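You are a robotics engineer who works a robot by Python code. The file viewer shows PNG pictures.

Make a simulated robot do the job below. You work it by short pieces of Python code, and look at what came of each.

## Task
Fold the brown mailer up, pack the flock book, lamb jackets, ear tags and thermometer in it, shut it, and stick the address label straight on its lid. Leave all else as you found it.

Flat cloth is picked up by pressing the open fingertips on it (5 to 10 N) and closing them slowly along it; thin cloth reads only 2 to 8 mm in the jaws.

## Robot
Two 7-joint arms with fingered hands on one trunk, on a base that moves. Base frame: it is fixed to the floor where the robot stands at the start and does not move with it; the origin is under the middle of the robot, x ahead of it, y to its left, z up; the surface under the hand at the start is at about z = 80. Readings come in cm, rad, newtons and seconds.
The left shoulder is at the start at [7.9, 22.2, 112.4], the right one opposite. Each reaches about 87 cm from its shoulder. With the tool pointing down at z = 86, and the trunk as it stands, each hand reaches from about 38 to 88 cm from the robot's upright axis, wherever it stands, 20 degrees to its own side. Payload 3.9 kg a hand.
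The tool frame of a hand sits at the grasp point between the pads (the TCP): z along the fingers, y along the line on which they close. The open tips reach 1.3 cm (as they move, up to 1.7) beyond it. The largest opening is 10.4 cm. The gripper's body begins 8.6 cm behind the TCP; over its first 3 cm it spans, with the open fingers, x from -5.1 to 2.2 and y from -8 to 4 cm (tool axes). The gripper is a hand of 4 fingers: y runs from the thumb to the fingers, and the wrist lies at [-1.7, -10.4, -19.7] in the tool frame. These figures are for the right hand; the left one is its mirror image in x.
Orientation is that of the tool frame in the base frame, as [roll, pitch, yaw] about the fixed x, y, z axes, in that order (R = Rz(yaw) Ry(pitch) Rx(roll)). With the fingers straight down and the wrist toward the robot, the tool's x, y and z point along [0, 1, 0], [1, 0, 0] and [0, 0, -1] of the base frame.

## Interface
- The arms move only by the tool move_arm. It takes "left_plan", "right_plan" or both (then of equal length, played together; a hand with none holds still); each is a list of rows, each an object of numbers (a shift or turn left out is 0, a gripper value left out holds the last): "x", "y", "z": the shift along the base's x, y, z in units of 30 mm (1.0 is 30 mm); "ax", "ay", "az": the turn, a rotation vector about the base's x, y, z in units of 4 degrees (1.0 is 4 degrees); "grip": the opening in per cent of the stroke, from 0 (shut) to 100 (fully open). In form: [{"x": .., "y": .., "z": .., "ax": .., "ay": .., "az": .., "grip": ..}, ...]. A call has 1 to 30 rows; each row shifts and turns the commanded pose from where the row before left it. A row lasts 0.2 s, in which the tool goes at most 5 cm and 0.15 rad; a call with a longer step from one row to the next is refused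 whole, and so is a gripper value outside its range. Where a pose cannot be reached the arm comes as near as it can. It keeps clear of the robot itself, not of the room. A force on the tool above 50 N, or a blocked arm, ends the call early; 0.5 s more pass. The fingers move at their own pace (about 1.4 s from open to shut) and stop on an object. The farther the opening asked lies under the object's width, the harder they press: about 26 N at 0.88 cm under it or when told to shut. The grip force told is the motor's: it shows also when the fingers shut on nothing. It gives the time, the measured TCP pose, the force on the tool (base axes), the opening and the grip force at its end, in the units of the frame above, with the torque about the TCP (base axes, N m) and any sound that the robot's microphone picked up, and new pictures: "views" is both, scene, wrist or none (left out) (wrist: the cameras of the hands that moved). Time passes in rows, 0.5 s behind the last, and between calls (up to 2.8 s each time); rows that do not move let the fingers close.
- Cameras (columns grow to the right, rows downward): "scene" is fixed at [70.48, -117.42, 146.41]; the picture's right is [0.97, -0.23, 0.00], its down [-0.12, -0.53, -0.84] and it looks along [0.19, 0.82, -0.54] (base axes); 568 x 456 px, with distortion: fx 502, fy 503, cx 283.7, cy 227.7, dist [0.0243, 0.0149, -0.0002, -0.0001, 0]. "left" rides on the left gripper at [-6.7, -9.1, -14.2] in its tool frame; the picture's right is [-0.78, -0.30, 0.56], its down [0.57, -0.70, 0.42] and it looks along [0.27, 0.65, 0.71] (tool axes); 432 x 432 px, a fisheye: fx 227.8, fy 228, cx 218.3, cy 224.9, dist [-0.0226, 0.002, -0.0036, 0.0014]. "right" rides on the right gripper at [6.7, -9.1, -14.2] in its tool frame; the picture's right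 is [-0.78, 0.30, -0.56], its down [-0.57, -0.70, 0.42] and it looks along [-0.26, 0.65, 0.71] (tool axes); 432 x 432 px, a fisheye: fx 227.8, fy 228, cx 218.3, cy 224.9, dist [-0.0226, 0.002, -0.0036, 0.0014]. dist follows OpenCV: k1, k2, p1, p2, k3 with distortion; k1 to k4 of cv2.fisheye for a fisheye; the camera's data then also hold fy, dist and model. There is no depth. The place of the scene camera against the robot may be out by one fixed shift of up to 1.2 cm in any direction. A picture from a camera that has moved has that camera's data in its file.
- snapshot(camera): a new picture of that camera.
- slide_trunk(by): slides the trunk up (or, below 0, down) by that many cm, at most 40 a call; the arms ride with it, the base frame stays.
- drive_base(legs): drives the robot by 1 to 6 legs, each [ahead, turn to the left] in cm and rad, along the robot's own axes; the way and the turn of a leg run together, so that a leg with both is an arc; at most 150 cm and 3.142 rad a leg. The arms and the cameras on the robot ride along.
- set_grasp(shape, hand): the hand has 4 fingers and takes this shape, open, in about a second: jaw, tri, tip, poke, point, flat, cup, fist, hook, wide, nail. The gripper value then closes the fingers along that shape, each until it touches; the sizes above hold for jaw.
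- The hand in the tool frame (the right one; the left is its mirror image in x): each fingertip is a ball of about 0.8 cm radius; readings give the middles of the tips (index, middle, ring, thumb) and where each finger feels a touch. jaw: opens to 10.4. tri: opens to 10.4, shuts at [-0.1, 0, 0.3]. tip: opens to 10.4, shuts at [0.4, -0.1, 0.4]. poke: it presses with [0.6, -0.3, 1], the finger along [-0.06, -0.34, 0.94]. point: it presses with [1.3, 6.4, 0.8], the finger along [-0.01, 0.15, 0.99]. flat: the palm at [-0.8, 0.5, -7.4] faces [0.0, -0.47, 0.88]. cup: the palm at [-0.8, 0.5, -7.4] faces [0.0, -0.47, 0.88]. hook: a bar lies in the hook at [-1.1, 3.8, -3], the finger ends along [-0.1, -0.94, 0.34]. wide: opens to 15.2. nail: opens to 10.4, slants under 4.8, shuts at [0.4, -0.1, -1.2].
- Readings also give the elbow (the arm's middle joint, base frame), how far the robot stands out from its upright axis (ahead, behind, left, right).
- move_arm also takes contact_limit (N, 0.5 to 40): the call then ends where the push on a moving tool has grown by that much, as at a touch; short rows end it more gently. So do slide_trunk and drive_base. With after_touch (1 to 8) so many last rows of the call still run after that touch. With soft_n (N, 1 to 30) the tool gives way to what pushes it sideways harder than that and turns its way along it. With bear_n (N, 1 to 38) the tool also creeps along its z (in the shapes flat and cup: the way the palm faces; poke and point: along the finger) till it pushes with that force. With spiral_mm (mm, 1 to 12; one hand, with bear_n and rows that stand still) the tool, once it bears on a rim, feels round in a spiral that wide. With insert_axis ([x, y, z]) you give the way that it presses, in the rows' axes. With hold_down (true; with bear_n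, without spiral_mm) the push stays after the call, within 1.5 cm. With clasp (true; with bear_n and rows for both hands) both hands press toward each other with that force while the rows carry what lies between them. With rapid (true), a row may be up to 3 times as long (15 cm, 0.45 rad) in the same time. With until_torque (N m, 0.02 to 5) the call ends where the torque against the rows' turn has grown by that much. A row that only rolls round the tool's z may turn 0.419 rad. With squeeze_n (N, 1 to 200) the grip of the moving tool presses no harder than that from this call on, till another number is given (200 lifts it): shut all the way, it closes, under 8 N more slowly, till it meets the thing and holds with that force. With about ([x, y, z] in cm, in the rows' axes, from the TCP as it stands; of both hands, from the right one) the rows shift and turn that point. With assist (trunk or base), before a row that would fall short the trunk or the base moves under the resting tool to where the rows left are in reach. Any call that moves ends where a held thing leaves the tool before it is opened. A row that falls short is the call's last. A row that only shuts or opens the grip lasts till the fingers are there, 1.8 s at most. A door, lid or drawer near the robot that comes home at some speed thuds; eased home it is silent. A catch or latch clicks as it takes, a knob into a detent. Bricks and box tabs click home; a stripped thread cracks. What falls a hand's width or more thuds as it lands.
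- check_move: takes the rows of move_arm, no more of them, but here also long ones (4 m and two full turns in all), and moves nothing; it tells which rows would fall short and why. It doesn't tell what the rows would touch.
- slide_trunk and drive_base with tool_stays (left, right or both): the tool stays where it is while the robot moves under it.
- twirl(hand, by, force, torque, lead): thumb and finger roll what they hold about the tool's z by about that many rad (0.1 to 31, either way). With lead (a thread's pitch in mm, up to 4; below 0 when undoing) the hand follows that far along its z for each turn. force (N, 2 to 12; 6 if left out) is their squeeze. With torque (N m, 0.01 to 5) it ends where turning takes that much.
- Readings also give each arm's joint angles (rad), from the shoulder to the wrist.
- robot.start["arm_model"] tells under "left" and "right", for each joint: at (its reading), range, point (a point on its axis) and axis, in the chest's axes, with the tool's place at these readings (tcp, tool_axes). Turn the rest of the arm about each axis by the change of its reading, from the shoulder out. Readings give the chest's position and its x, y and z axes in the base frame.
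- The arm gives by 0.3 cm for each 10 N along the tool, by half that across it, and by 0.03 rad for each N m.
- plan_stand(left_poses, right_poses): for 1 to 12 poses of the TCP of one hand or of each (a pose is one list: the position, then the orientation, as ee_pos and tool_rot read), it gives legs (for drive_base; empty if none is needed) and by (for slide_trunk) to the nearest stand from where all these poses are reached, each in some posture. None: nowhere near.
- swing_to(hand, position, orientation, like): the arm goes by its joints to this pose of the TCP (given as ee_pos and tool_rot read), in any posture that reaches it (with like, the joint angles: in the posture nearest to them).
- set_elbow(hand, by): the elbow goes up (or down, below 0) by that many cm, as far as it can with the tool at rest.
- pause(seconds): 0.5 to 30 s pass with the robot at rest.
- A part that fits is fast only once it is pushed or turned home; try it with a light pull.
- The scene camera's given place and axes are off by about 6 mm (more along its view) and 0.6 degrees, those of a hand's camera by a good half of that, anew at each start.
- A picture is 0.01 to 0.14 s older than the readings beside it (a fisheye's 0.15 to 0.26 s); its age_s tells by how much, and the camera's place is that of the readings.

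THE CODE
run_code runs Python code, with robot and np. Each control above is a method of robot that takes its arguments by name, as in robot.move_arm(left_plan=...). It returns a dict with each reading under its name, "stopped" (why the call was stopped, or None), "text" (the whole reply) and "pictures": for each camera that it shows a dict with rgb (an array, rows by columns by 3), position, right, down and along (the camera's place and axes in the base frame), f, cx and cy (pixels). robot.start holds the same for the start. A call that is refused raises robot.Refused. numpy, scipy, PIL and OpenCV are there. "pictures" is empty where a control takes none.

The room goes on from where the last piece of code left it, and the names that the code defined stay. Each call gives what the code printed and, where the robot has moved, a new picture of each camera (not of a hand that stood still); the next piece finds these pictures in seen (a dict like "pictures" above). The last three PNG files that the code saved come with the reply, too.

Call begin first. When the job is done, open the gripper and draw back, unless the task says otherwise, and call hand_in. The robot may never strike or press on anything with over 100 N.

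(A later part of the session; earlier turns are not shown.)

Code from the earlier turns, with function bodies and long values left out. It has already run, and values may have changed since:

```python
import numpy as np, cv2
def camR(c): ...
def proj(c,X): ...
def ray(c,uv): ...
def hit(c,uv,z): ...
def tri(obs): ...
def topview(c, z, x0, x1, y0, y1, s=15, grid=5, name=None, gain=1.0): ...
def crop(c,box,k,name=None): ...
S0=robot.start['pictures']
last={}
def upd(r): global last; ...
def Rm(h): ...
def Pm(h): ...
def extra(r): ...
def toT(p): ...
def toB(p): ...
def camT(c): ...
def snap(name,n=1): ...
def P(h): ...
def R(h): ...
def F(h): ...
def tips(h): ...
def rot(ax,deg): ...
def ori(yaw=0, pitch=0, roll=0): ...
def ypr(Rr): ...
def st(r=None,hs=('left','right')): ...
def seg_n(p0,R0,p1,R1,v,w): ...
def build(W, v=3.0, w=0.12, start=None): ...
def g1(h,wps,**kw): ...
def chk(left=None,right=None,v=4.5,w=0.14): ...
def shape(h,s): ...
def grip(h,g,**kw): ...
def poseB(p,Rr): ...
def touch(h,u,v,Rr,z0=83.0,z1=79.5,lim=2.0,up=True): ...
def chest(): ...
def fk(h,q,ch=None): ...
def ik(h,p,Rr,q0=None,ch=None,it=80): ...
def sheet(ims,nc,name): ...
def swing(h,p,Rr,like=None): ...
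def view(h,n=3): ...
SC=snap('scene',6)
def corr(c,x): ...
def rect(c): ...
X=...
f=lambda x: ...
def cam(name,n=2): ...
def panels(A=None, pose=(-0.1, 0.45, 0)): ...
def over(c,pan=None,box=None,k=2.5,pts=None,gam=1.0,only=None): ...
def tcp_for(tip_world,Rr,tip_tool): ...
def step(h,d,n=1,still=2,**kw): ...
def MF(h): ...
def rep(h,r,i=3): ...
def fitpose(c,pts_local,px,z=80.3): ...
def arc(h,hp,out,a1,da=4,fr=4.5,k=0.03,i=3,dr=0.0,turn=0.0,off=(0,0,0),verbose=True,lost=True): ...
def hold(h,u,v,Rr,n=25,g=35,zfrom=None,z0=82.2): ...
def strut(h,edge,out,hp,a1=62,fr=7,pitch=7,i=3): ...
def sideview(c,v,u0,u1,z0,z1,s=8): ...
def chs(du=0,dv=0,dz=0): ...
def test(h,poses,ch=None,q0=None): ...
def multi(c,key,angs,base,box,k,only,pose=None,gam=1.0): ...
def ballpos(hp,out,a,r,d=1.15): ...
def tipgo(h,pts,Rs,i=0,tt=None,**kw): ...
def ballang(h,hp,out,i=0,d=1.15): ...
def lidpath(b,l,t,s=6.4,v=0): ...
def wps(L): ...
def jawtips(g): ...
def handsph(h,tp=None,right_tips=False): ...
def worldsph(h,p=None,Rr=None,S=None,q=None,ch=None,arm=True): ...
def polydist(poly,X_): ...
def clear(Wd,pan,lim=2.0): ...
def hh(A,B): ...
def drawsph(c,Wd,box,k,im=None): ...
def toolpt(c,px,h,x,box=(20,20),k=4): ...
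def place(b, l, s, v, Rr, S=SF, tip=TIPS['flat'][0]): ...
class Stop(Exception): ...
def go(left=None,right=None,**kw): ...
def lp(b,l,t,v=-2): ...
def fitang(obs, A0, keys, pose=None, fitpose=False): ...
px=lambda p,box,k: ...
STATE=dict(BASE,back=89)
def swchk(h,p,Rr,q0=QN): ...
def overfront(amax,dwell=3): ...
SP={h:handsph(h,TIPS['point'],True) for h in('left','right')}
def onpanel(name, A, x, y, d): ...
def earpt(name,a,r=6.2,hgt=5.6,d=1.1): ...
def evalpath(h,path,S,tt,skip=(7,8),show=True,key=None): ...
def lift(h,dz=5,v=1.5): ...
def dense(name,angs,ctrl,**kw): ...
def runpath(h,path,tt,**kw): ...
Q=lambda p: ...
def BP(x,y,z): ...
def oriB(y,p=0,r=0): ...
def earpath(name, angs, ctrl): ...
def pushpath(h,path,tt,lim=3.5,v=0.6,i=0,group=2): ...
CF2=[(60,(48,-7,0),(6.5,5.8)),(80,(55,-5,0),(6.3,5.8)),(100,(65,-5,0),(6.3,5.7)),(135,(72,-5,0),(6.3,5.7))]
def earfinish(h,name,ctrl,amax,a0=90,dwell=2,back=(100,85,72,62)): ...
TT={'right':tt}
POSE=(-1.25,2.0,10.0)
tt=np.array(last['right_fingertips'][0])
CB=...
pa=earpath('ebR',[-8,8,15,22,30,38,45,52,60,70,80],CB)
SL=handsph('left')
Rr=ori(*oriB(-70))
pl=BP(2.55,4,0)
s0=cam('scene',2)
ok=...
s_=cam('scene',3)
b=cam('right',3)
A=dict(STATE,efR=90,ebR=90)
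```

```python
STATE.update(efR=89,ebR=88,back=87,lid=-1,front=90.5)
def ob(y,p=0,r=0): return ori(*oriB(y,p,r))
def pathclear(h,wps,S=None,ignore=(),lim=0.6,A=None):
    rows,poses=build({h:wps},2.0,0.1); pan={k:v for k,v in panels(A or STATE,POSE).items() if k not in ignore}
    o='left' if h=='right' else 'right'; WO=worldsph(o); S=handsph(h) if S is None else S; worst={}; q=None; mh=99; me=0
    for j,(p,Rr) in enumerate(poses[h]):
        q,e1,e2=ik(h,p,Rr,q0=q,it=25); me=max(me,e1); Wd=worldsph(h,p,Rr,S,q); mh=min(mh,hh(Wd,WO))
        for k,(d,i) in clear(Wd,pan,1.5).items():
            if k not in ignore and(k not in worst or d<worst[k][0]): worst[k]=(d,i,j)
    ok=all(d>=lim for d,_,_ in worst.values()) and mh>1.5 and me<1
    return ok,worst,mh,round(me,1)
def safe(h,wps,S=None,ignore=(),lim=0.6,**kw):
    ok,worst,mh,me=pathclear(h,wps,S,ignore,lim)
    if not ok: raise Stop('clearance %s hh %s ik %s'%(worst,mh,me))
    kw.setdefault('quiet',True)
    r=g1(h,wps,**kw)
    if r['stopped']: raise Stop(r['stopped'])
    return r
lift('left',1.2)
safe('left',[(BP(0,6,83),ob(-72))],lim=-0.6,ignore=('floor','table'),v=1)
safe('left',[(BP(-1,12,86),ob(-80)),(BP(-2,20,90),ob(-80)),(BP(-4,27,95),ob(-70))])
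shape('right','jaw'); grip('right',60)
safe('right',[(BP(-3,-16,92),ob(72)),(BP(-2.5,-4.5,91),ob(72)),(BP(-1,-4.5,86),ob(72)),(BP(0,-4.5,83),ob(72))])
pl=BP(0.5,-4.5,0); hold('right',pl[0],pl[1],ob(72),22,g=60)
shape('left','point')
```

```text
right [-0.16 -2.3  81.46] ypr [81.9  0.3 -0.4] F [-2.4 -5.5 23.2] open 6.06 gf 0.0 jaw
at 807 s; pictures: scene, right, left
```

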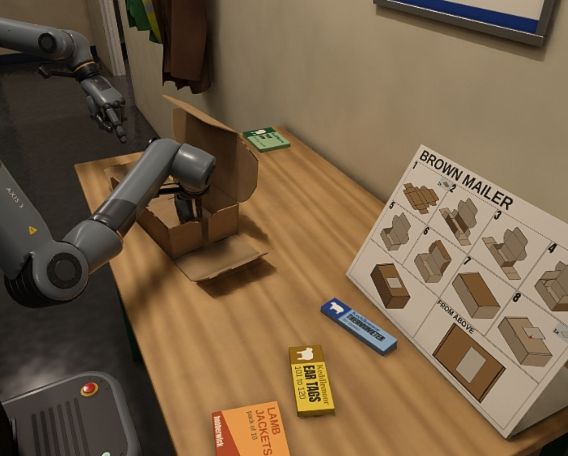

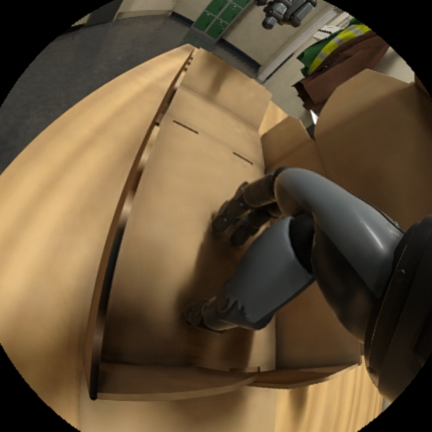

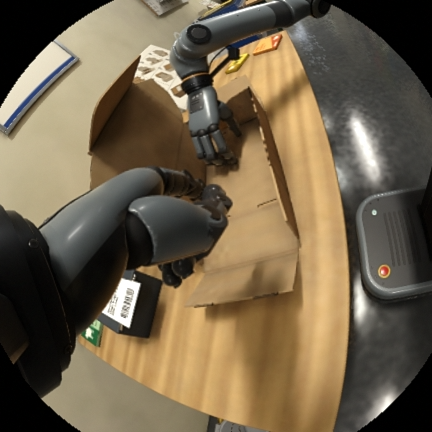

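```python
a=cam('left',3); b=cam('right',3); pan=panels(STATE,POSE)
sheet([over(a,pan,(70,40,330,340),3),over(b,pan,(60,30,420,420),2.3)],2,'a.png')
mir=lambda C:[(a_,(-o[0],o[1],-o[2]),rh) for a_,o,rh in C]
ttl=np.array(last['left_fingertips'][0]); TT['left']=ttl; print(ttl)
CFL=mir([(-12,(35,-10,0),(7.2,2.8)),(15,(38,-10,0),(7.1,2.8)),(30,(42,-10,0),(6.4,3.4)),(45,(46,-8,0),(5.7,4.3)),(70,(54,-6,0),(5.6,5.6)),(100,(65,-5,0),(6.2,5.7)),(135,(72,-5,0),(6.3,5.7))])
CBL=mir(CB)
evalpath('left',earpath('efL',[-12,15,30,45,70,100,121],CFL),SP['left'],ttl,key='efL'); print()
evalpath('left',earpath('ebL',[-12,15,30,45,70,100,121],CBL),SP['left'],ttl,key='ebL');
```

```text
[-1.3   6.41 -0.05]
-12 [-15.1  19.   83. ] (-25.0, -10.0, 0.0) ik 4.6 5 [-0.3  1.6 -0.9  2.5 -0.  -0.7  1.1] {'efL': (-0.4, 3)} hh 19.7
15 [-11.9  19.9  83. ] (-28.0, -10.0, 0.0) ik 1.8 2 [-0.   1.7 -1.   2.5  0.1 -0.6  1.1] {'efL': (-0.4, 3)} hh 18.4
30 [-10.2  19.1  83.6] (-32.0, -10.0, 0.0) ik 1.3 1 [ 0.1  1.7 -1.   2.5  0.3 -0.6  0.9] {'efL': (-0.4, 5)} hh 16.9
45 [-9.  17.9 84.5] (-36.0, -8.0, 0.0) ik 0.7 1 [ 0.1  1.6 -1.1  2.5  0.3 -0.6  0.8] {'efL': (-0.3, 5)} hh 15.5
70 [-7.1 16.4 85.8] (-44.0, -6.0, 0.0) ik 0.0 0 [ 0.2  1.6 -1.   2.5  0.6 -0.6  0.6] {'efL': (-0.1, 6)} hh 13.4
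100 [-5.3 13.7 85.8] (-55.0, -5.0, 0.0) ik 0.0 0 [ 0.3  1.5 -1.   2.4  0.9 -0.7  0.2] {'efL': (0.1, 6)} hh 10.2
121 [-5.3 11.4 85.8] (-59.2, -5.0, 0.0) ik 0.0 0 [ 0.2  1.3 -0.9  2.4  0.9 -0.8  0. ] {'efL': (0.1, 6)} hh 8.1

-12 [ 6.1 22.9 82.9] (-72.0, 10.0, 0.0) ik 0.0 0 [ 0.2  0.9 -0.3  1.6  1.7 -1.1 -1.2] {'ebL': (-0.5, 5), 'rL': (1.4, 33), 'PRINTER': (0.2, 22)} hh 18.5
15 [ 2.7 22.6 83. ] (-72.0, 10.0, 0.0) ik 0.0 0 [ 0.1  0.9 -0.3  1.7  1.6 -1.1 -1.2] {'ebL': (-0.1, 5), 'rL': (0.4, 15), 'PRINTER': (3.6, 22)} hh 17.7
30 [ 1.6 21.1 83.7] (-71.0, 10.0, 0.0) ik 0.0 0 [ 0.   0.9 -0.3  1.8  1.6 -1.1 -1.1] {'ebL': (0.1, 6), 'rL': (1.1, 15)} hh 16.2
45 [ 0.9 19.7 84.7] (-70.0, 10.0, 0.0) ik 0.0 0 [ 0.   0.9 -0.3  1.9  1.6 -1.1 -1. ] {'ebL': (0.2, 6)} hh 14.7
70 [-0.2 17.5 86. ] (-62.0, 5.0, 0.0) ik 0.0 0 [-0.1  1.1 -0.3  2.1  1.3 -0.9 -0.6] {'ebL': (0.3, 6), 'dL': (1.5, 19)} hh 12.6
100 [-0.9 14.5 86.2] (-50.6, -0.7, 0.0) ik 0.0 0 [-0.   1.1 -0.5  2.3  0.9 -0.9 -0.1] {'ebL': (0.3, 6)} hh 9.8
121 [-0.2 12.3 86.2] (-44.6, -3.7, 0.0) ik 0.0 0 [ 0.   1.  -0.6  2.3  0.7 -1.   0.2] {'ebL': (0.3, 6)} hh 7.5
at 807 s; pictures: a.png
```

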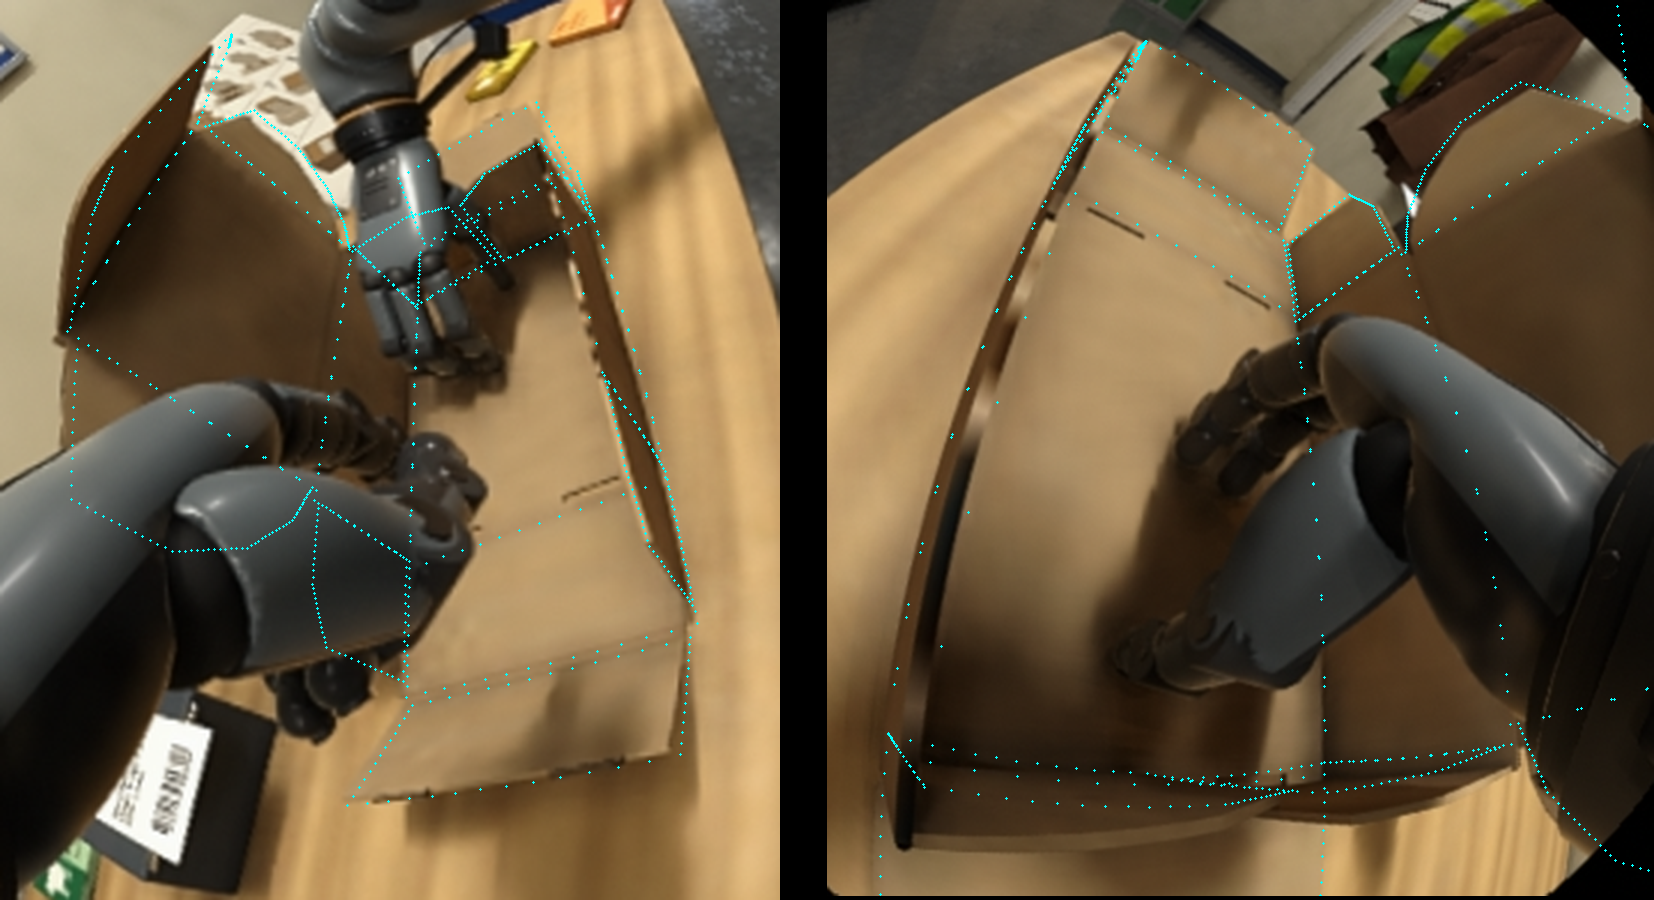

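```python
cs=[corr(SC,X['scene']),corr(camT(S0['left']),X['left']),corr(camT(S0['right']),X['right']),a]
for z in (86.5,):
    sheet([topview(c,z,6,28,20,42,s=28,grid=2) for c in cs],2,'a.png')
```

```text
at 807 s; pictures: a.png
```

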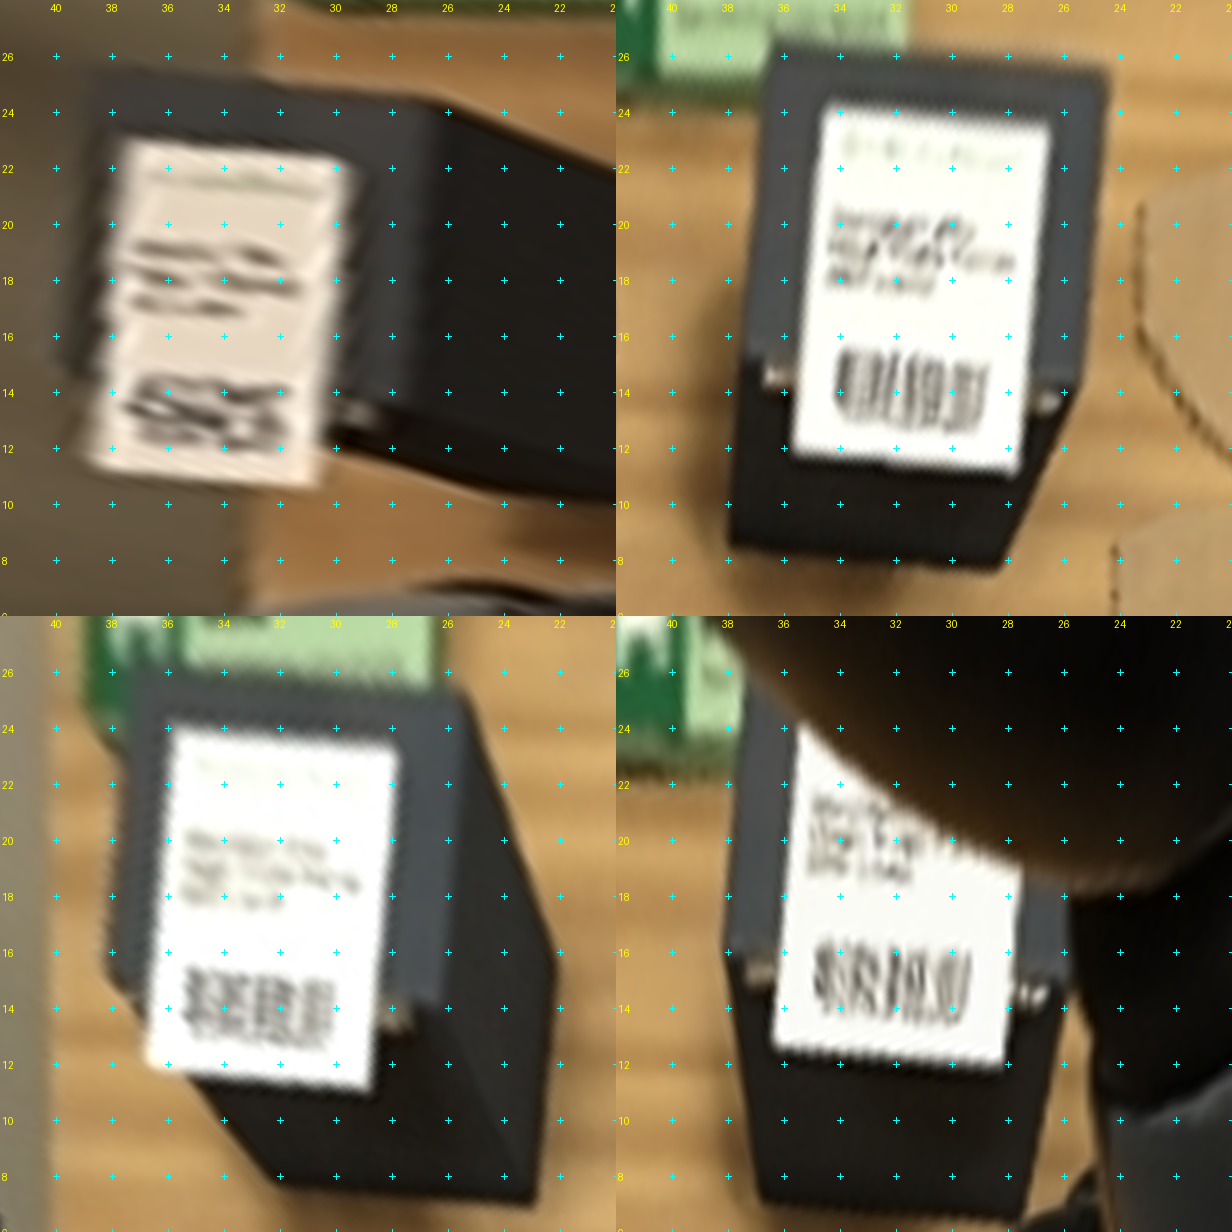

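```python
POSE=(-1.1,2.0,10.0); STATE['back']=86
CBL=mir([(-12,(70,12,0),(7.2,3.0)),(15,(72,12,0),(7.1,3.0)),(30,(76,10,0),(6.4,3.5)),(45,(78,10,0),(5.7,4.3)),(70,(72,5,0),(5.5,5.6)),(95,(62,0,0),(6.0,5.7)),(130,(52,-5,0),(6.3,5.7))])
pa=earpath('ebL',[-7,8,15,22,30,38,45,52,60,70,80],CBL); R0=ori(*pa[0][2])
wp=[(tcp_for(p,R0,ttl),R0) for p in (BP(3,23.5,94),BP(10.6,23,92),BP(10.6,22,84),pa[0][1])]
print(pathclear('left',wp))
safe('left',wp,lim=-0.9,v=1.5,contact_limit=4)
ok=pushpath('left',pa[1:],ttl,lim=4.5,v=0.5)
if ok: ok=earfinish('left','ebL',CBL,121,back=(100,85,70))
```

```text
(False, {'PRINTER': (1.7, 22, 14), 'rL': (0.9, 35, 12), 'ebL': (0.3, 5, 14), 'table': (2.3, 8, 14)}, 18.4, np.float64(0.0))
  a 15 tip [ 2.74 22.82 83.17] F [ 0.3 -0.6 -0.7] [[-2.13, 6.22, -1.67], None, None, None] []
  a 30 tip [ 1.82 21.5  83.62] F [ 0.5 -0.7 -0.2] [[-2.08, 6.16, -1.81], None, None, None] []
  a 45 tip [ 0.84 19.89 84.8 ] F [ 0.1  1.9 -1.3] [[-1.83, 6.9, -0.26], None, None, None] []
  a 60 tip [ 0.47 18.44 85.54] F [-1.2  0.8 -1.4] [[-1.84, 7.08, 0.5], None, None, None] []
  a 80 tip [-0.31 16.79 85.98] F [0.3 0.3 0.1] [[-1.81, 7.05, -0.29], None, None, None] []
  a 99 tip [-0.73 14.45 86.55] F [-0.4  0.8 -0.4] [[-1.86, 6.97, -0.23], None, None, None] []
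  a 117 tip [-0.2  12.88 86.02] F [-0.3  0.3 -0.8] [[-1.81, 6.79, -0.17], None, None, None] []
  a 121 tip [ 0.06 12.23 85.97] F [-0.1  0.8  0.7] [[-1.51, 7.05, -0.09], None, None, None] []
at 836 s; pictures: scene, right, left, a.png
```

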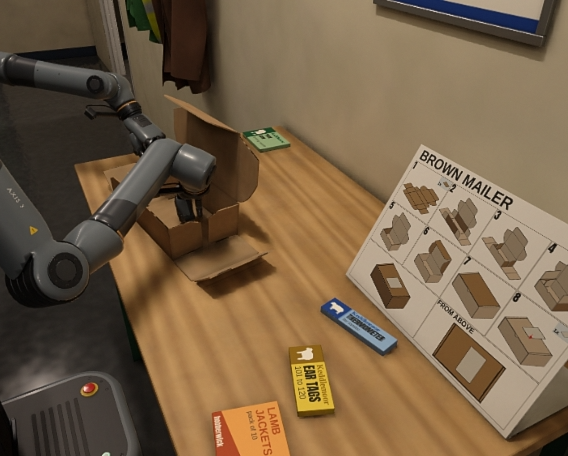

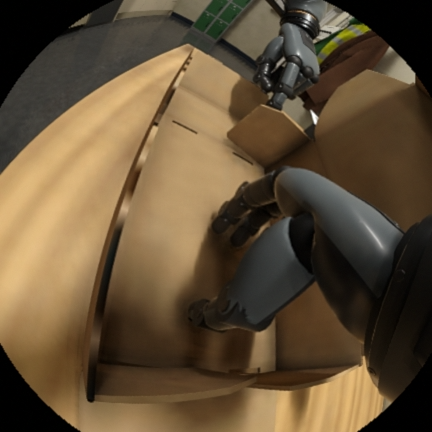

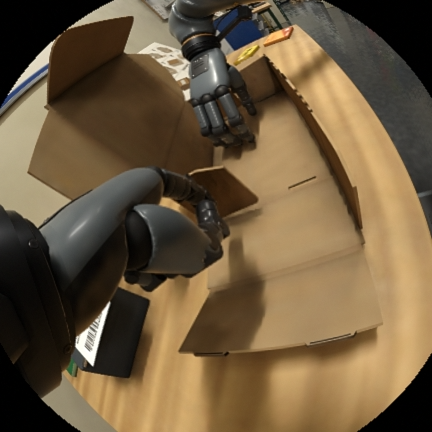

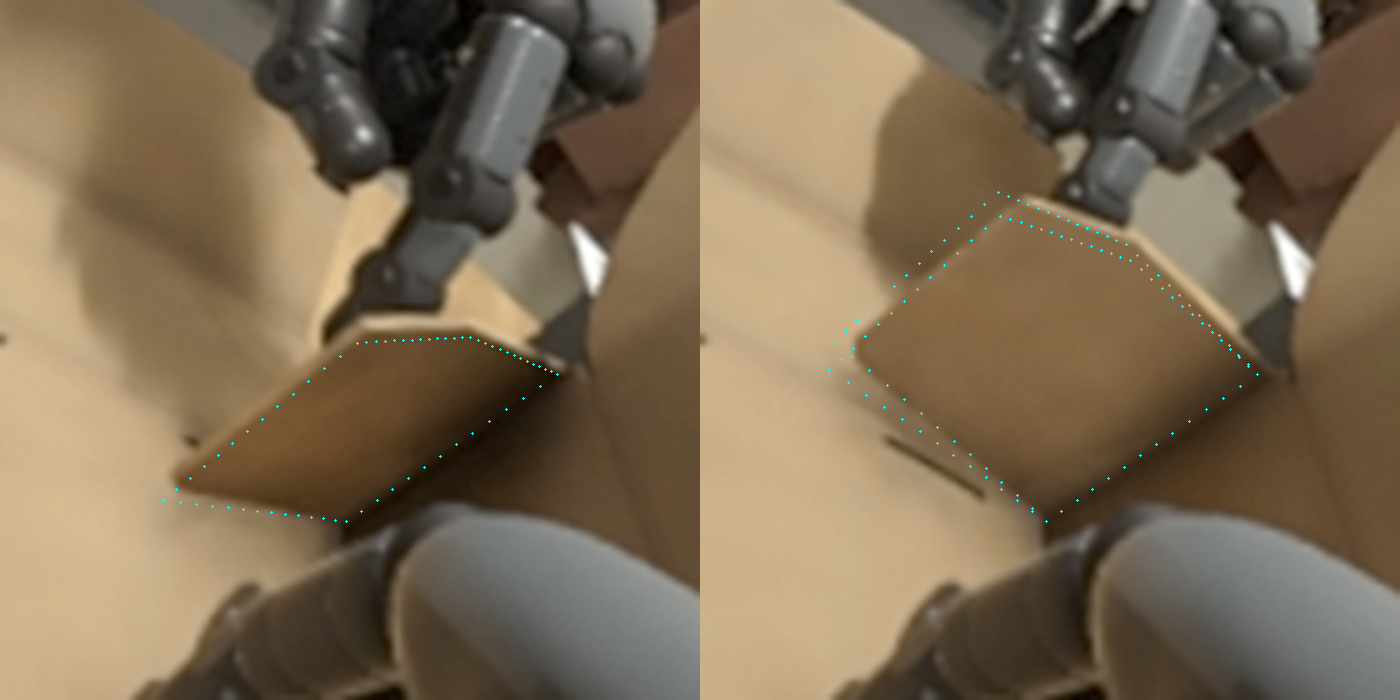

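```python
STATE.update(ebL=86,back=85)
lift('left',6); lift('right',1.0)
r=upd(robot.drive_base(legs=[[-9,0]],tool_stays='both')); st(r); print(toT([*last['robot x, y, heading'][:2],0]))
pl=BP(-0.5,-4.5,0); hold('right',pl[0],pl[1],ob(72),22,g=60)
pa=earpath('efL',[-10,8,15,22,30,38,45,52,60,70,80],CFL); R0=ori(*pa[0][2])
wp=[(tcp_for(p,R0,ttl),R0) for p in (pa[0][1]+[0,0,9.5],pa[0][1]+[-0.5,0,4],pa[0][1])]
print(pathclear('left',wp))
safe('left',wp,lim=-0.6,v=1.5,contact_limit=4)
ok=pushpath('left',pa[1:],ttl,lim=4.5,v=0.5)
if ok: ok=earfinish('left','efL',CFL,121,back=(100,85,70))
```

```text
t 840.8 stopped: None | 
  left [-1.49 23.81 91.42] ypr [-62.1   4.9  -0.2] F [ 0.4 -0.5 -0.6] open 9.57 gf 0.0 point
  right [ 0.05 -2.19 82.24] ypr [82.  -0.1 -0.1] F [ 0.4 -0.2  0.7] open 6.4 gf 0.0 jaw
[-55.05   0.01   0.  ]
  right [-0.78 -2.5  81.48] ypr [82.   0.3 -0.1] F [-3.8 -3.7 22.9] open 6.18 gf 0.1 jaw
(np.False_, {'efL': (0.7, 3, 15), 'table': (2.2, 8, 15)}, 14.7, np.float64(7.2))
Traceback (most recent call last):
  File "code85", line 9, in <module>
    safe('left',wp,lim=-0.6,v=1.5,contact_limit=4)
    ~~~~^^^^^^^^^^^^^^^^^^^^^^^^^^^^^^^^^^^^^^^^^^
  File "code81", line 15, in safe
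    if not ok: raise Stop('clearance %s hh %s ik %s'%(worst,mh,me))
               ^^^^^^^^^^^^^^^^^^^^^^^^^^^^^^^^^^^^^^^^^^^^^^^^^^^^
Stop: clearance {'efL': (0.7, 3, 15), 'table': (2.2, 8, 15)} hh 14.7 ik 7.2
at 843 s; pictures: scene, right, left
```

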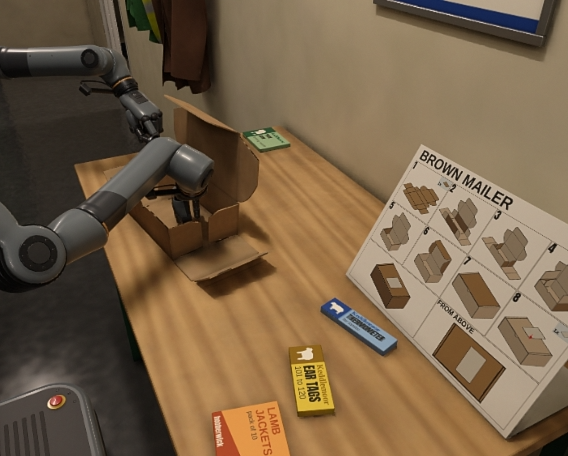

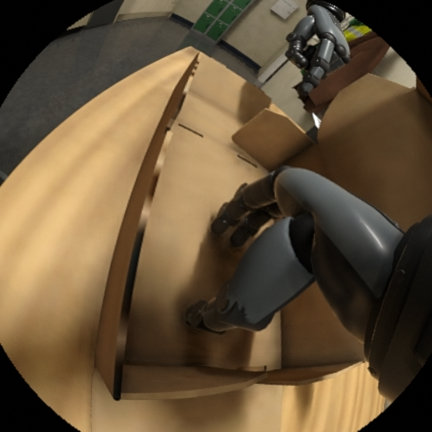

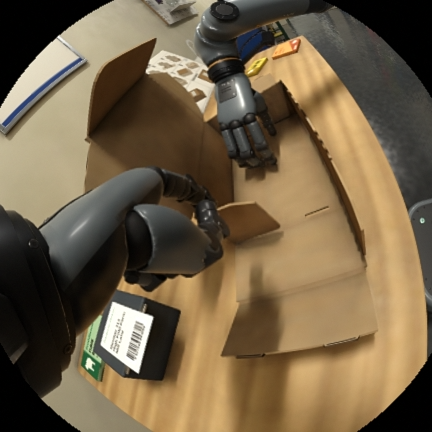

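```python
CFL=mir([(-12,(58,-3,0),(7.2,2.9)),(15,(58,-3,0),(7.1,2.9)),(30,(58,-3,0),(6.4,3.4)),(45,(58,-3,0),(5.7,4.3)),(70,(60,-5,0),(5.6,5.6)),(100,(66,-5,0),(6.2,5.7)),(135,(72,-5,0),(6.3,5.7))])
pa=earpath('efL',[-10,8,15,22,30,38,45,52,60,70,80],CFL); R0=ori(*pa[0][2])
wp=[(tcp_for(p,R0,ttl),R0) for p in (pa[0][1]+[1,0,8],pa[0][1]+[-0.3,0,6.5],pa[0][1])]
print(pathclear('left',wp))
evalpath('left',pa[::2],SP['left'],ttl,key='efL')
safe('left',wp,lim=-0.6,v=1.5,contact_limit=4)
ok=pushpath('left',pa[1:],ttl,lim=4.5,v=0.5)
if ok: ok=earfinish('left','efL',CFL,121,back=(100,85,70))
```

```text
(np.True_, {'efL': (1.2, 5, 12), 'table': (2.3, 8, 12)}, 14.8, np.float64(0.0))
-10 [-14.7  19.2  83.1] (-48.0, -3.0, 0.0) ik 0.0 0 [-0.2  1.4 -0.6  2.3  0.9 -0.6  0. ] {'efL': (-0.1, 5)} hh 19.8
15 [-11.7  19.9  83.1] (-48.0, -3.0, 0.0) ik 0.0 0 [-0.   1.4 -0.6  2.3  1.  -0.6 -0. ] {'efL': (-0.1, 5), 'rL': (0.8, 25)} hh 18.7
30 [-10.1  19.1  83.6] (-48.0, -3.0, 0.0) ik 0.0 0 [ 0.   1.3 -0.7  2.2  1.  -0.7 -0. ] {'efL': (-0.0, 5)} hh 17.1
45 [-8.9 17.9 84.5] (-48.0, -3.0, 0.0) ik 0.0 0 [ 0.1  1.3 -0.6  2.2  1.  -0.7 -0. ] {'efL': (-0.0, 6)} hh 15.6
60 [-7.7 17.1 85.2] (-49.2, -4.2, 0.0) ik 0.0 0 [ 0.1  1.3 -0.7  2.2  1.  -0.8 -0. ] {'efL': (-0.1, 6)} hh 14.3
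80 [-6.2 15.6 85.8] (-52.0, -5.0, 0.0) ik 0.0 0 [ 0.2  1.2 -0.7  2.2  1.1 -0.9 -0.1] {'efL': (-0.0, 6)} hh 12.4
  a 15 tip [-11.75  19.94  83.13] F [-1.1  0.4  0.3] [[-0.82, 7.02, -0.37], None, None, None] []
  a 30 tip [-10.21  19.23  83.73] F [-0.7  1.2  0.2] [[-0.96, 6.99, -0.2], None, None, None] []
  a 45 tip [-9.01 18.04 84.27] F [ 0.3  0.4 -0.2] [[-0.94, 7.06, -0.1], None, None, None] []
  a 60 tip [-7.58 17.22 85.2 ] F [-0.6  0.4  0.8] [[-0.83, 7.16, -0.33], None, None, None] []
  a 80 tip [-6.5  15.72 85.75] F [-0.2  0.7  0.1] [[-1.81, 6.98, -0.33], None, None, None] []
  a 99 tip [-5.32 13.92 85.74] F [-1.5 -0.1 -0.1] [[-1.75, 6.89, -0.23], None, None, None] []
  a 117 tip [-4.99 11.97 85.92] F [ 1.   1.1 -0.3] [[-1.8, 7.05, -0.41], None, None, None] []
  a 121 tip [-5.38 11.5  85.72] F [0.7 1.9 0.1] [[-2.07, 6.52, -1.63], None, None, None] []
at 871 s; pictures: scene, left, a.png
```

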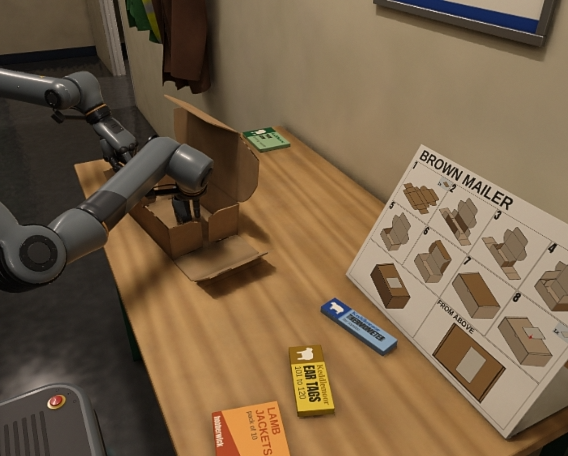

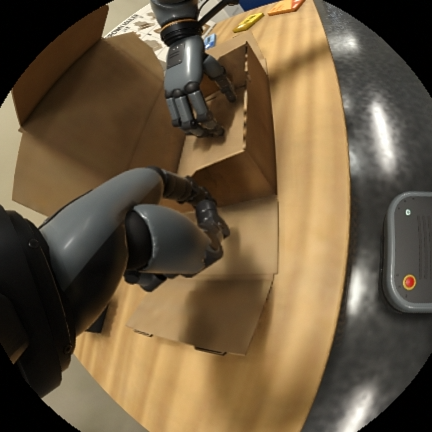

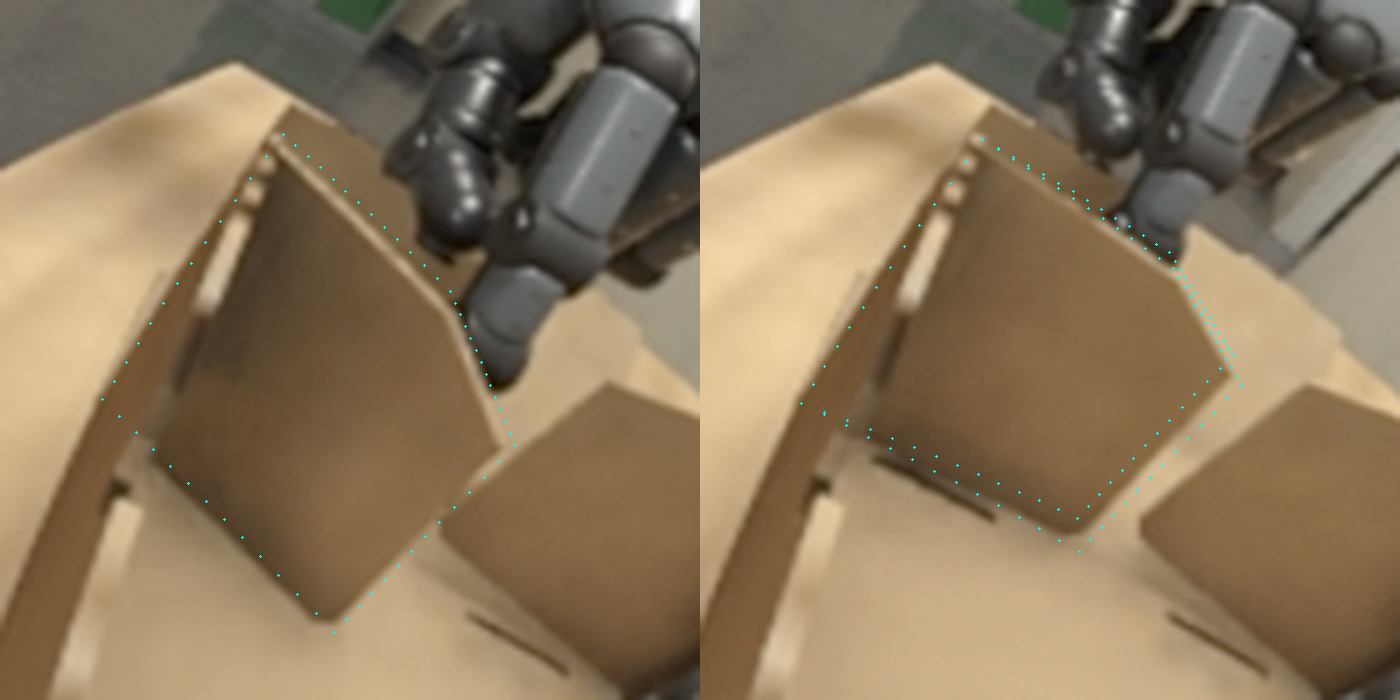

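```python
STATE.update(efL=87)
lift('left',6)
safe('left',[(BP(-2,33,95),ob(-90,20))])
shape('left','nail'); grip('left',45); thl=np.array(last['left_fingertips'][3]); print(thl)
lift('right',1.0); grip('right',35)
safe('right',[(BP(-0.8,-7,82.5),ob(80))],ignore=('floor','table'),lim=0.2,v=1)
pl=BP(-0.8,-7,0); hold('right',pl[0],pl[1],ob(80),22,g=35)
def sidept(n,s,f,r,x=0,d=1.05):
    sg=1 if n=='L' else -1
    return onpanel('r'+n,dict(STATE,**{'s'+n:s,'r'+n:f}),x,sg*(21.9+r),d)
def wallpt(n,s,r,x=0,d=1.05):
    sg=1 if n=='L' else -1
    return onpanel('s'+n,dict(STATE,**{'s'+n:s}),x,sg*(12.9+r),d)
def side1(n):
    sg=1 if n=='L' else -1
    return [({'s'+n:s,'r'+n:f},sidept(n,s,f,r,x=-1),tuple(np.round(oriB(-sg*90,pi),1).tolist())) for s,f,r,pi in [(0,30,6.5,22),(2,45,6.2,22),(10,55,6,22),(20,60,6,22),(33,63,6,22),(46,65,6,22),(60,66,6,20),(74,68,6,18),(87,70,6,15),(88,85,6,10),(88,100,6,5),(88,115,6,0)]]
p1=side1('L'); evalpath('left',p1,handsph('left'),thl,skip=(35,36));
```

```text
[-0.19 -3.14 -1.13]
Traceback (most recent call last):
  File "code87", line 7, in <module>
    safe('right',[(BP(-0.8,-7,82.5),ob(80))],ignore=('floor','table'),lim=0.2,v=1)
    ~~~~^^^^^^^^^^^^^^^^^^^^^^^^^^^^^^^^^^^^^^^^^^^^^^^^^^^^^^^^^^^^^^^^^^^^^^^^^^
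  File "code81", line 15, in safe
    if not ok: raise Stop('clearance %s hh %s ik %s'%(worst,mh,me))
               ^^^^^^^^^^^^^^^^^^^^^^^^^^^^^^^^^^^^^^^^^^^^^^^^^^^^
Stop: clearance {'efR': (-0.0, 31, 1)} hh 31.1 ik 0.0
at 879 s; pictures: scene, right, left
```

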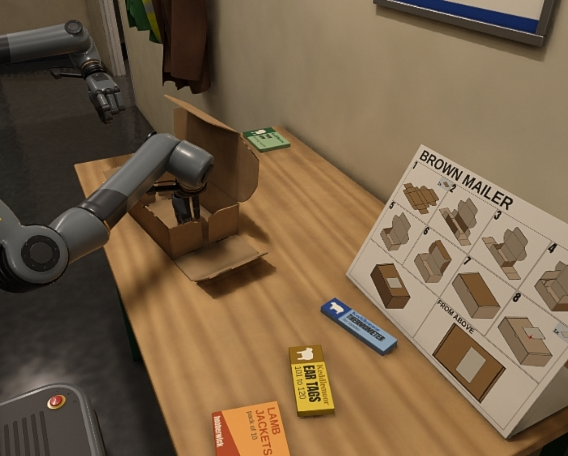

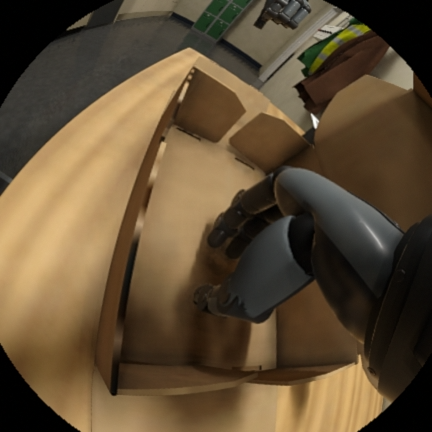

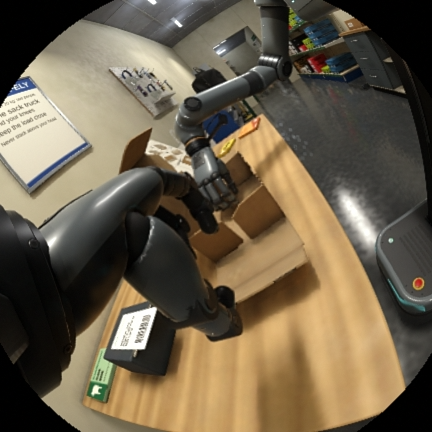

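```python
safe('right',[(BP(-0.8,-6.2,82.5),ob(80))],ignore=('floor','table'),lim=0.2,v=1)
pl=BP(-0.8,-6.2,0); hold('right',pl[0],pl[1],ob(80),22,g=35)
def sidept(n,s,f,r,x=0,d=1.05):
    sg=1 if n=='L' else -1
    return onpanel('r'+n,dict(STATE,**{'s'+n:s,'r'+n:f}),x,sg*(21.9+r),d)
def wallpt(n,s,r,x=0,d=1.05):
    sg=1 if n=='L' else -1
    return onpanel('s'+n,dict(STATE,**{'s'+n:s}),x,sg*(12.9+r),d)
def side1(n):
    sg=1 if n=='L' else -1
    return [({'s'+n:s,'r'+n:f},sidept(n,s,f,r,x=-1),tuple(np.round(oriB(-sg*90,pi),1).tolist())) for s,f,r,pi in [(0,30,6.5,22),(2,45,6.2,22),(10,55,6,22),(20,60,6,22),(33,63,6,22),(46,65,6,22),(60,66,6,20),(74,68,6,18),(87,70,6,15),(88,85,6,10),(88,100,6,5),(88,115,6,0)]]
p1=side1('L'); evalpath('left',p1,handsph('left'),thl,skip=(35,36));
a=cam('left',3); over(a,panels(STATE,POSE),(130,90,350,330),4).save('a.png')
```

```text
right [-0.86 -4.02 81.66] ypr [89.7 -0.3  0.1] F [-2.6 -2.2 20. ] open 3.76 gf 0.0 jaw
{'sL': 0, 'rL': 30} [-6.9 29.4 82.9] (-80.0, 22.0, 0.0) ik 0.0 0 [ 0.1  0.8 -0.2  1.6  1.8 -1.3 -1.4] {'rL': (-0.4, 37), 'table': (2.1, 38)} hh 20.7
{'sL': 2, 'rL': 45} [-6.7 28.1 84.7] (-80.0, 22.0, 0.0) ik 0.0 0 [ 0.1  0.8 -0.2  1.6  1.8 -1.3 -1.3] {'rL': (-0.1, 38)} hh 19.8
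{'sL': 10, 'rL': 55} [-6.4 26.4 87.1] (-80.0, 22.0, 0.0) ik 0.0 0 [ 0.2  0.8 -0.2  1.7  1.8 -1.3 -1.2] {'rL': (-0.1, 38)} hh 18.6
{'sL': 20, 'rL': 60} [-6.1 24.6 89.3] (-80.0, 22.0, 0.0) ik 0.0 0 [ 0.2  0.8 -0.2  1.8  1.8 -1.3 -1.2] {'rL': (-0.1, 38)} hh 17.3
{'sL': 33, 'rL': 63} [-5.6 21.9 91.4] (-80.0, 22.0, 0.0) ik 0.0 0 [ 0.2  0.8 -0.2  1.8  1.7 -1.2 -1.1] {'rL': (-0.1, 38)} hh 15.5
{'sL': 46, 'rL': 65} [-5.1 19.1 92.8] (-80.0, 22.0, 0.0) ik 0.0 0 [ 0.3  0.8 -0.3  1.9  1.7 -1.2 -1. ] {'rL': (-0.1, 38)} hh 13.2
{'sL': 60, 'rL': 66} [-4.6 15.8 93.5] (-80.0, 20.0, 0.0) ik 0.0 0 [ 0.3  0.8 -0.4  1.9  1.6 -1.1 -0.9] {'rL': (-0.1, 38)} hh 10.2
{'sL': 74, 'rL': 68} [-4.  12.5 93.2] (-80.0, 18.0, 0.0) ik 0.0 0 [ 0.4  0.8 -0.5  1.9  1.6 -1.1 -0.8] {'rL': (-0.1, 38)} hh 7.0
{'sL': 87, 'rL': 70} [-3.4  9.5 92.3] (-80.0, 15.0, 0.0) ik 0.0 0 [ 0.5  0.8 -0.6  1.9  1.5 -1.  -0.7] {'rL': (-0.1, 38)} hh 3.7
{'sL': 88, 'rL': 85} [-3.3  8.6 90.7] (-80.0, 10.0, 0.0) ik 0.0 0 [ 0.6  0.8 -0.7  1.8  1.4 -1.  -0.6] {'rL': (-0.1, 38)} hh 1.7
{'sL': 88, 'rL': 100} [-3.2  8.3 89. ] (-80.0, 5.0, 0.0) ik 0.0 0 [ 0.6  0.8 -0.8  1.8  1.4 -1.  -0.6] {'tuck': (1.0, 56), 'rL': (-0.1, 38)} hh 0.1
{'sL': 88, 'rL': 115} [-3.3  8.5 87.4] (-80.0, 0.0, 0.0) ik 0.0 0 [ 0.7  0.8 -0.9  1.8  1.3 -1.  -0.5] {'tuck': (0.2, 56), 'rL': (-0.1, 38)} hh -1.1
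at 882 s; pictures: scene, right, a.png
```

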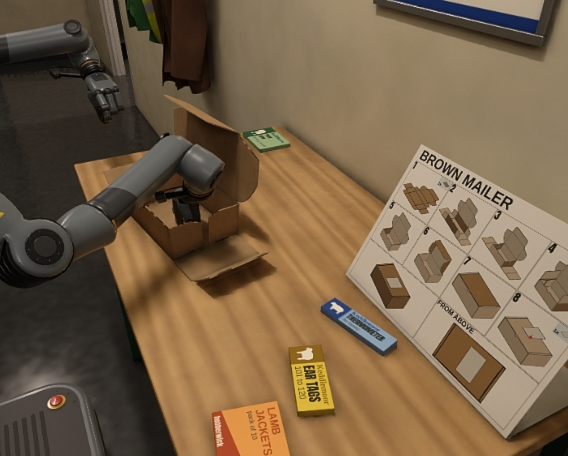

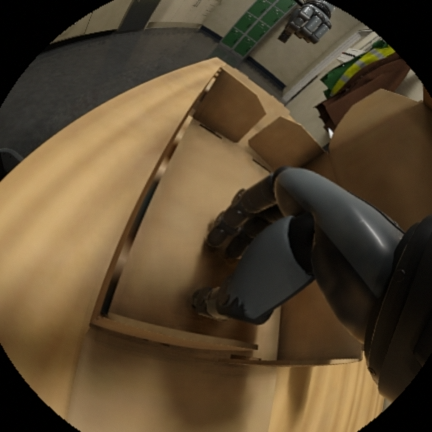

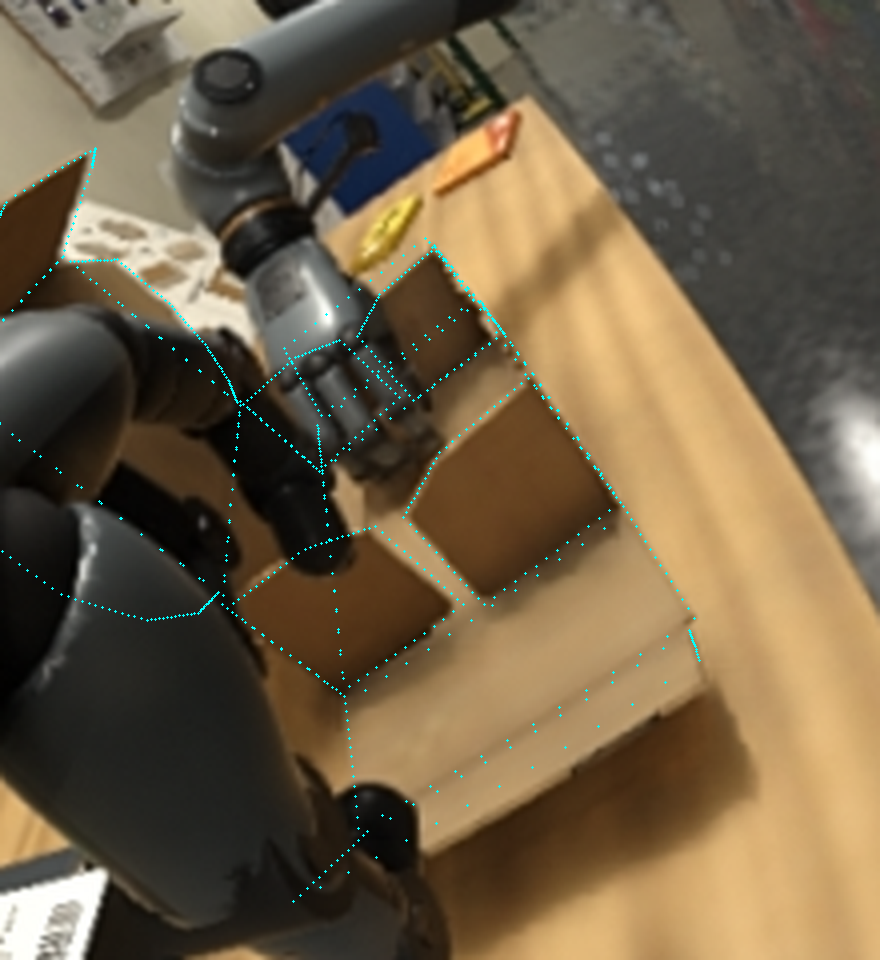

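```python
STATE['rL']=32
def side1(n,f0=24):
    sg=1 if n=='L' else -1
    return [({'s'+n:s,'r'+n:f},sidept(n,s,f,r,x=-1),tuple(np.round(oriB(-sg*90,pi),1).tolist())) for s,f,r,pi in [(0,f0,6.8,22),(2,42,6.3,22),(10,53,6,22),(20,59,6,22),(33,62,6,22),(46,64,6,22),(60,65,6,20),(70,66,6,19),(79,67,6,18),(87,68,6,17)]]
p1=side1('L'); R0=ori(*p1[0][2]); e=rot('z',POSE[2])@[0,1,0]
st0=p1[0][1].copy(); st0[2]=max(st0[2],82.0)
wp=[(tcp_for(p,R0,thl),R0) for p in (st0+e*4.5+[0,0,8],st0+e*4.5+[0,0,0.5],st0)]
print(st0,pathclear('left',wp))
safe('left',wp,lim=-0.9,v=1.5,contact_limit=4)
ok=pushpath('left',p1[1:],thl,lim=5,v=0.7,i=3,group=2)
upd(robot.pause(seconds=2))
a=cam('left',2); b=cam('right',2); A=dict(STATE,sL=87,rL=68)
sheet([over(a,panels(A,POSE),(130,90,380,380),2.8,only=['sL','rL']),over(b,panels(A,POSE),(140,20,360,220),3.5,only=['sL','rL'])],2,'a.png')
```

```text
[-7.03 29.86 82.29] (False, {'rL': (0.2, 8, 7), 'table': (1.5, 38, 10)}, 21.1, np.float64(0.0))
  a {'sL': 10, 'rL': 53} tip [-6.34 26.83 87.14] F [ 0.   1.4 -0.4] [None, None, None, [0.03, -2.41, -1.42]] []
  a {'sL': 33, 'rL': 62} tip [-5.59 22.2  91.58] F [-0.4  0.9 -0.7] [None, None, None, [0.42, -2.56, -0.46]] []
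  a {'sL': 60, 'rL': 65} tip [-4.53 16.06 93.75] F [1.1 1.3 0.6] [None, None, None, [0.36, -2.65, -0.52]] []
  a {'sL': 79, 'rL': 67} tip [-3.52 11.54 92.98] F [-0.1  0.4  0.7] [None, None, None, [-0.61, -2.71, -0.36]] []
  a {'sL': 87, 'rL': 68} tip [-3.37  9.62 92.98] F [0.  1.  1.1] [None, None, None, [-0.66, -2.64, -0.43]] []
at 905 s; pictures: scene, right, left, a.png
```

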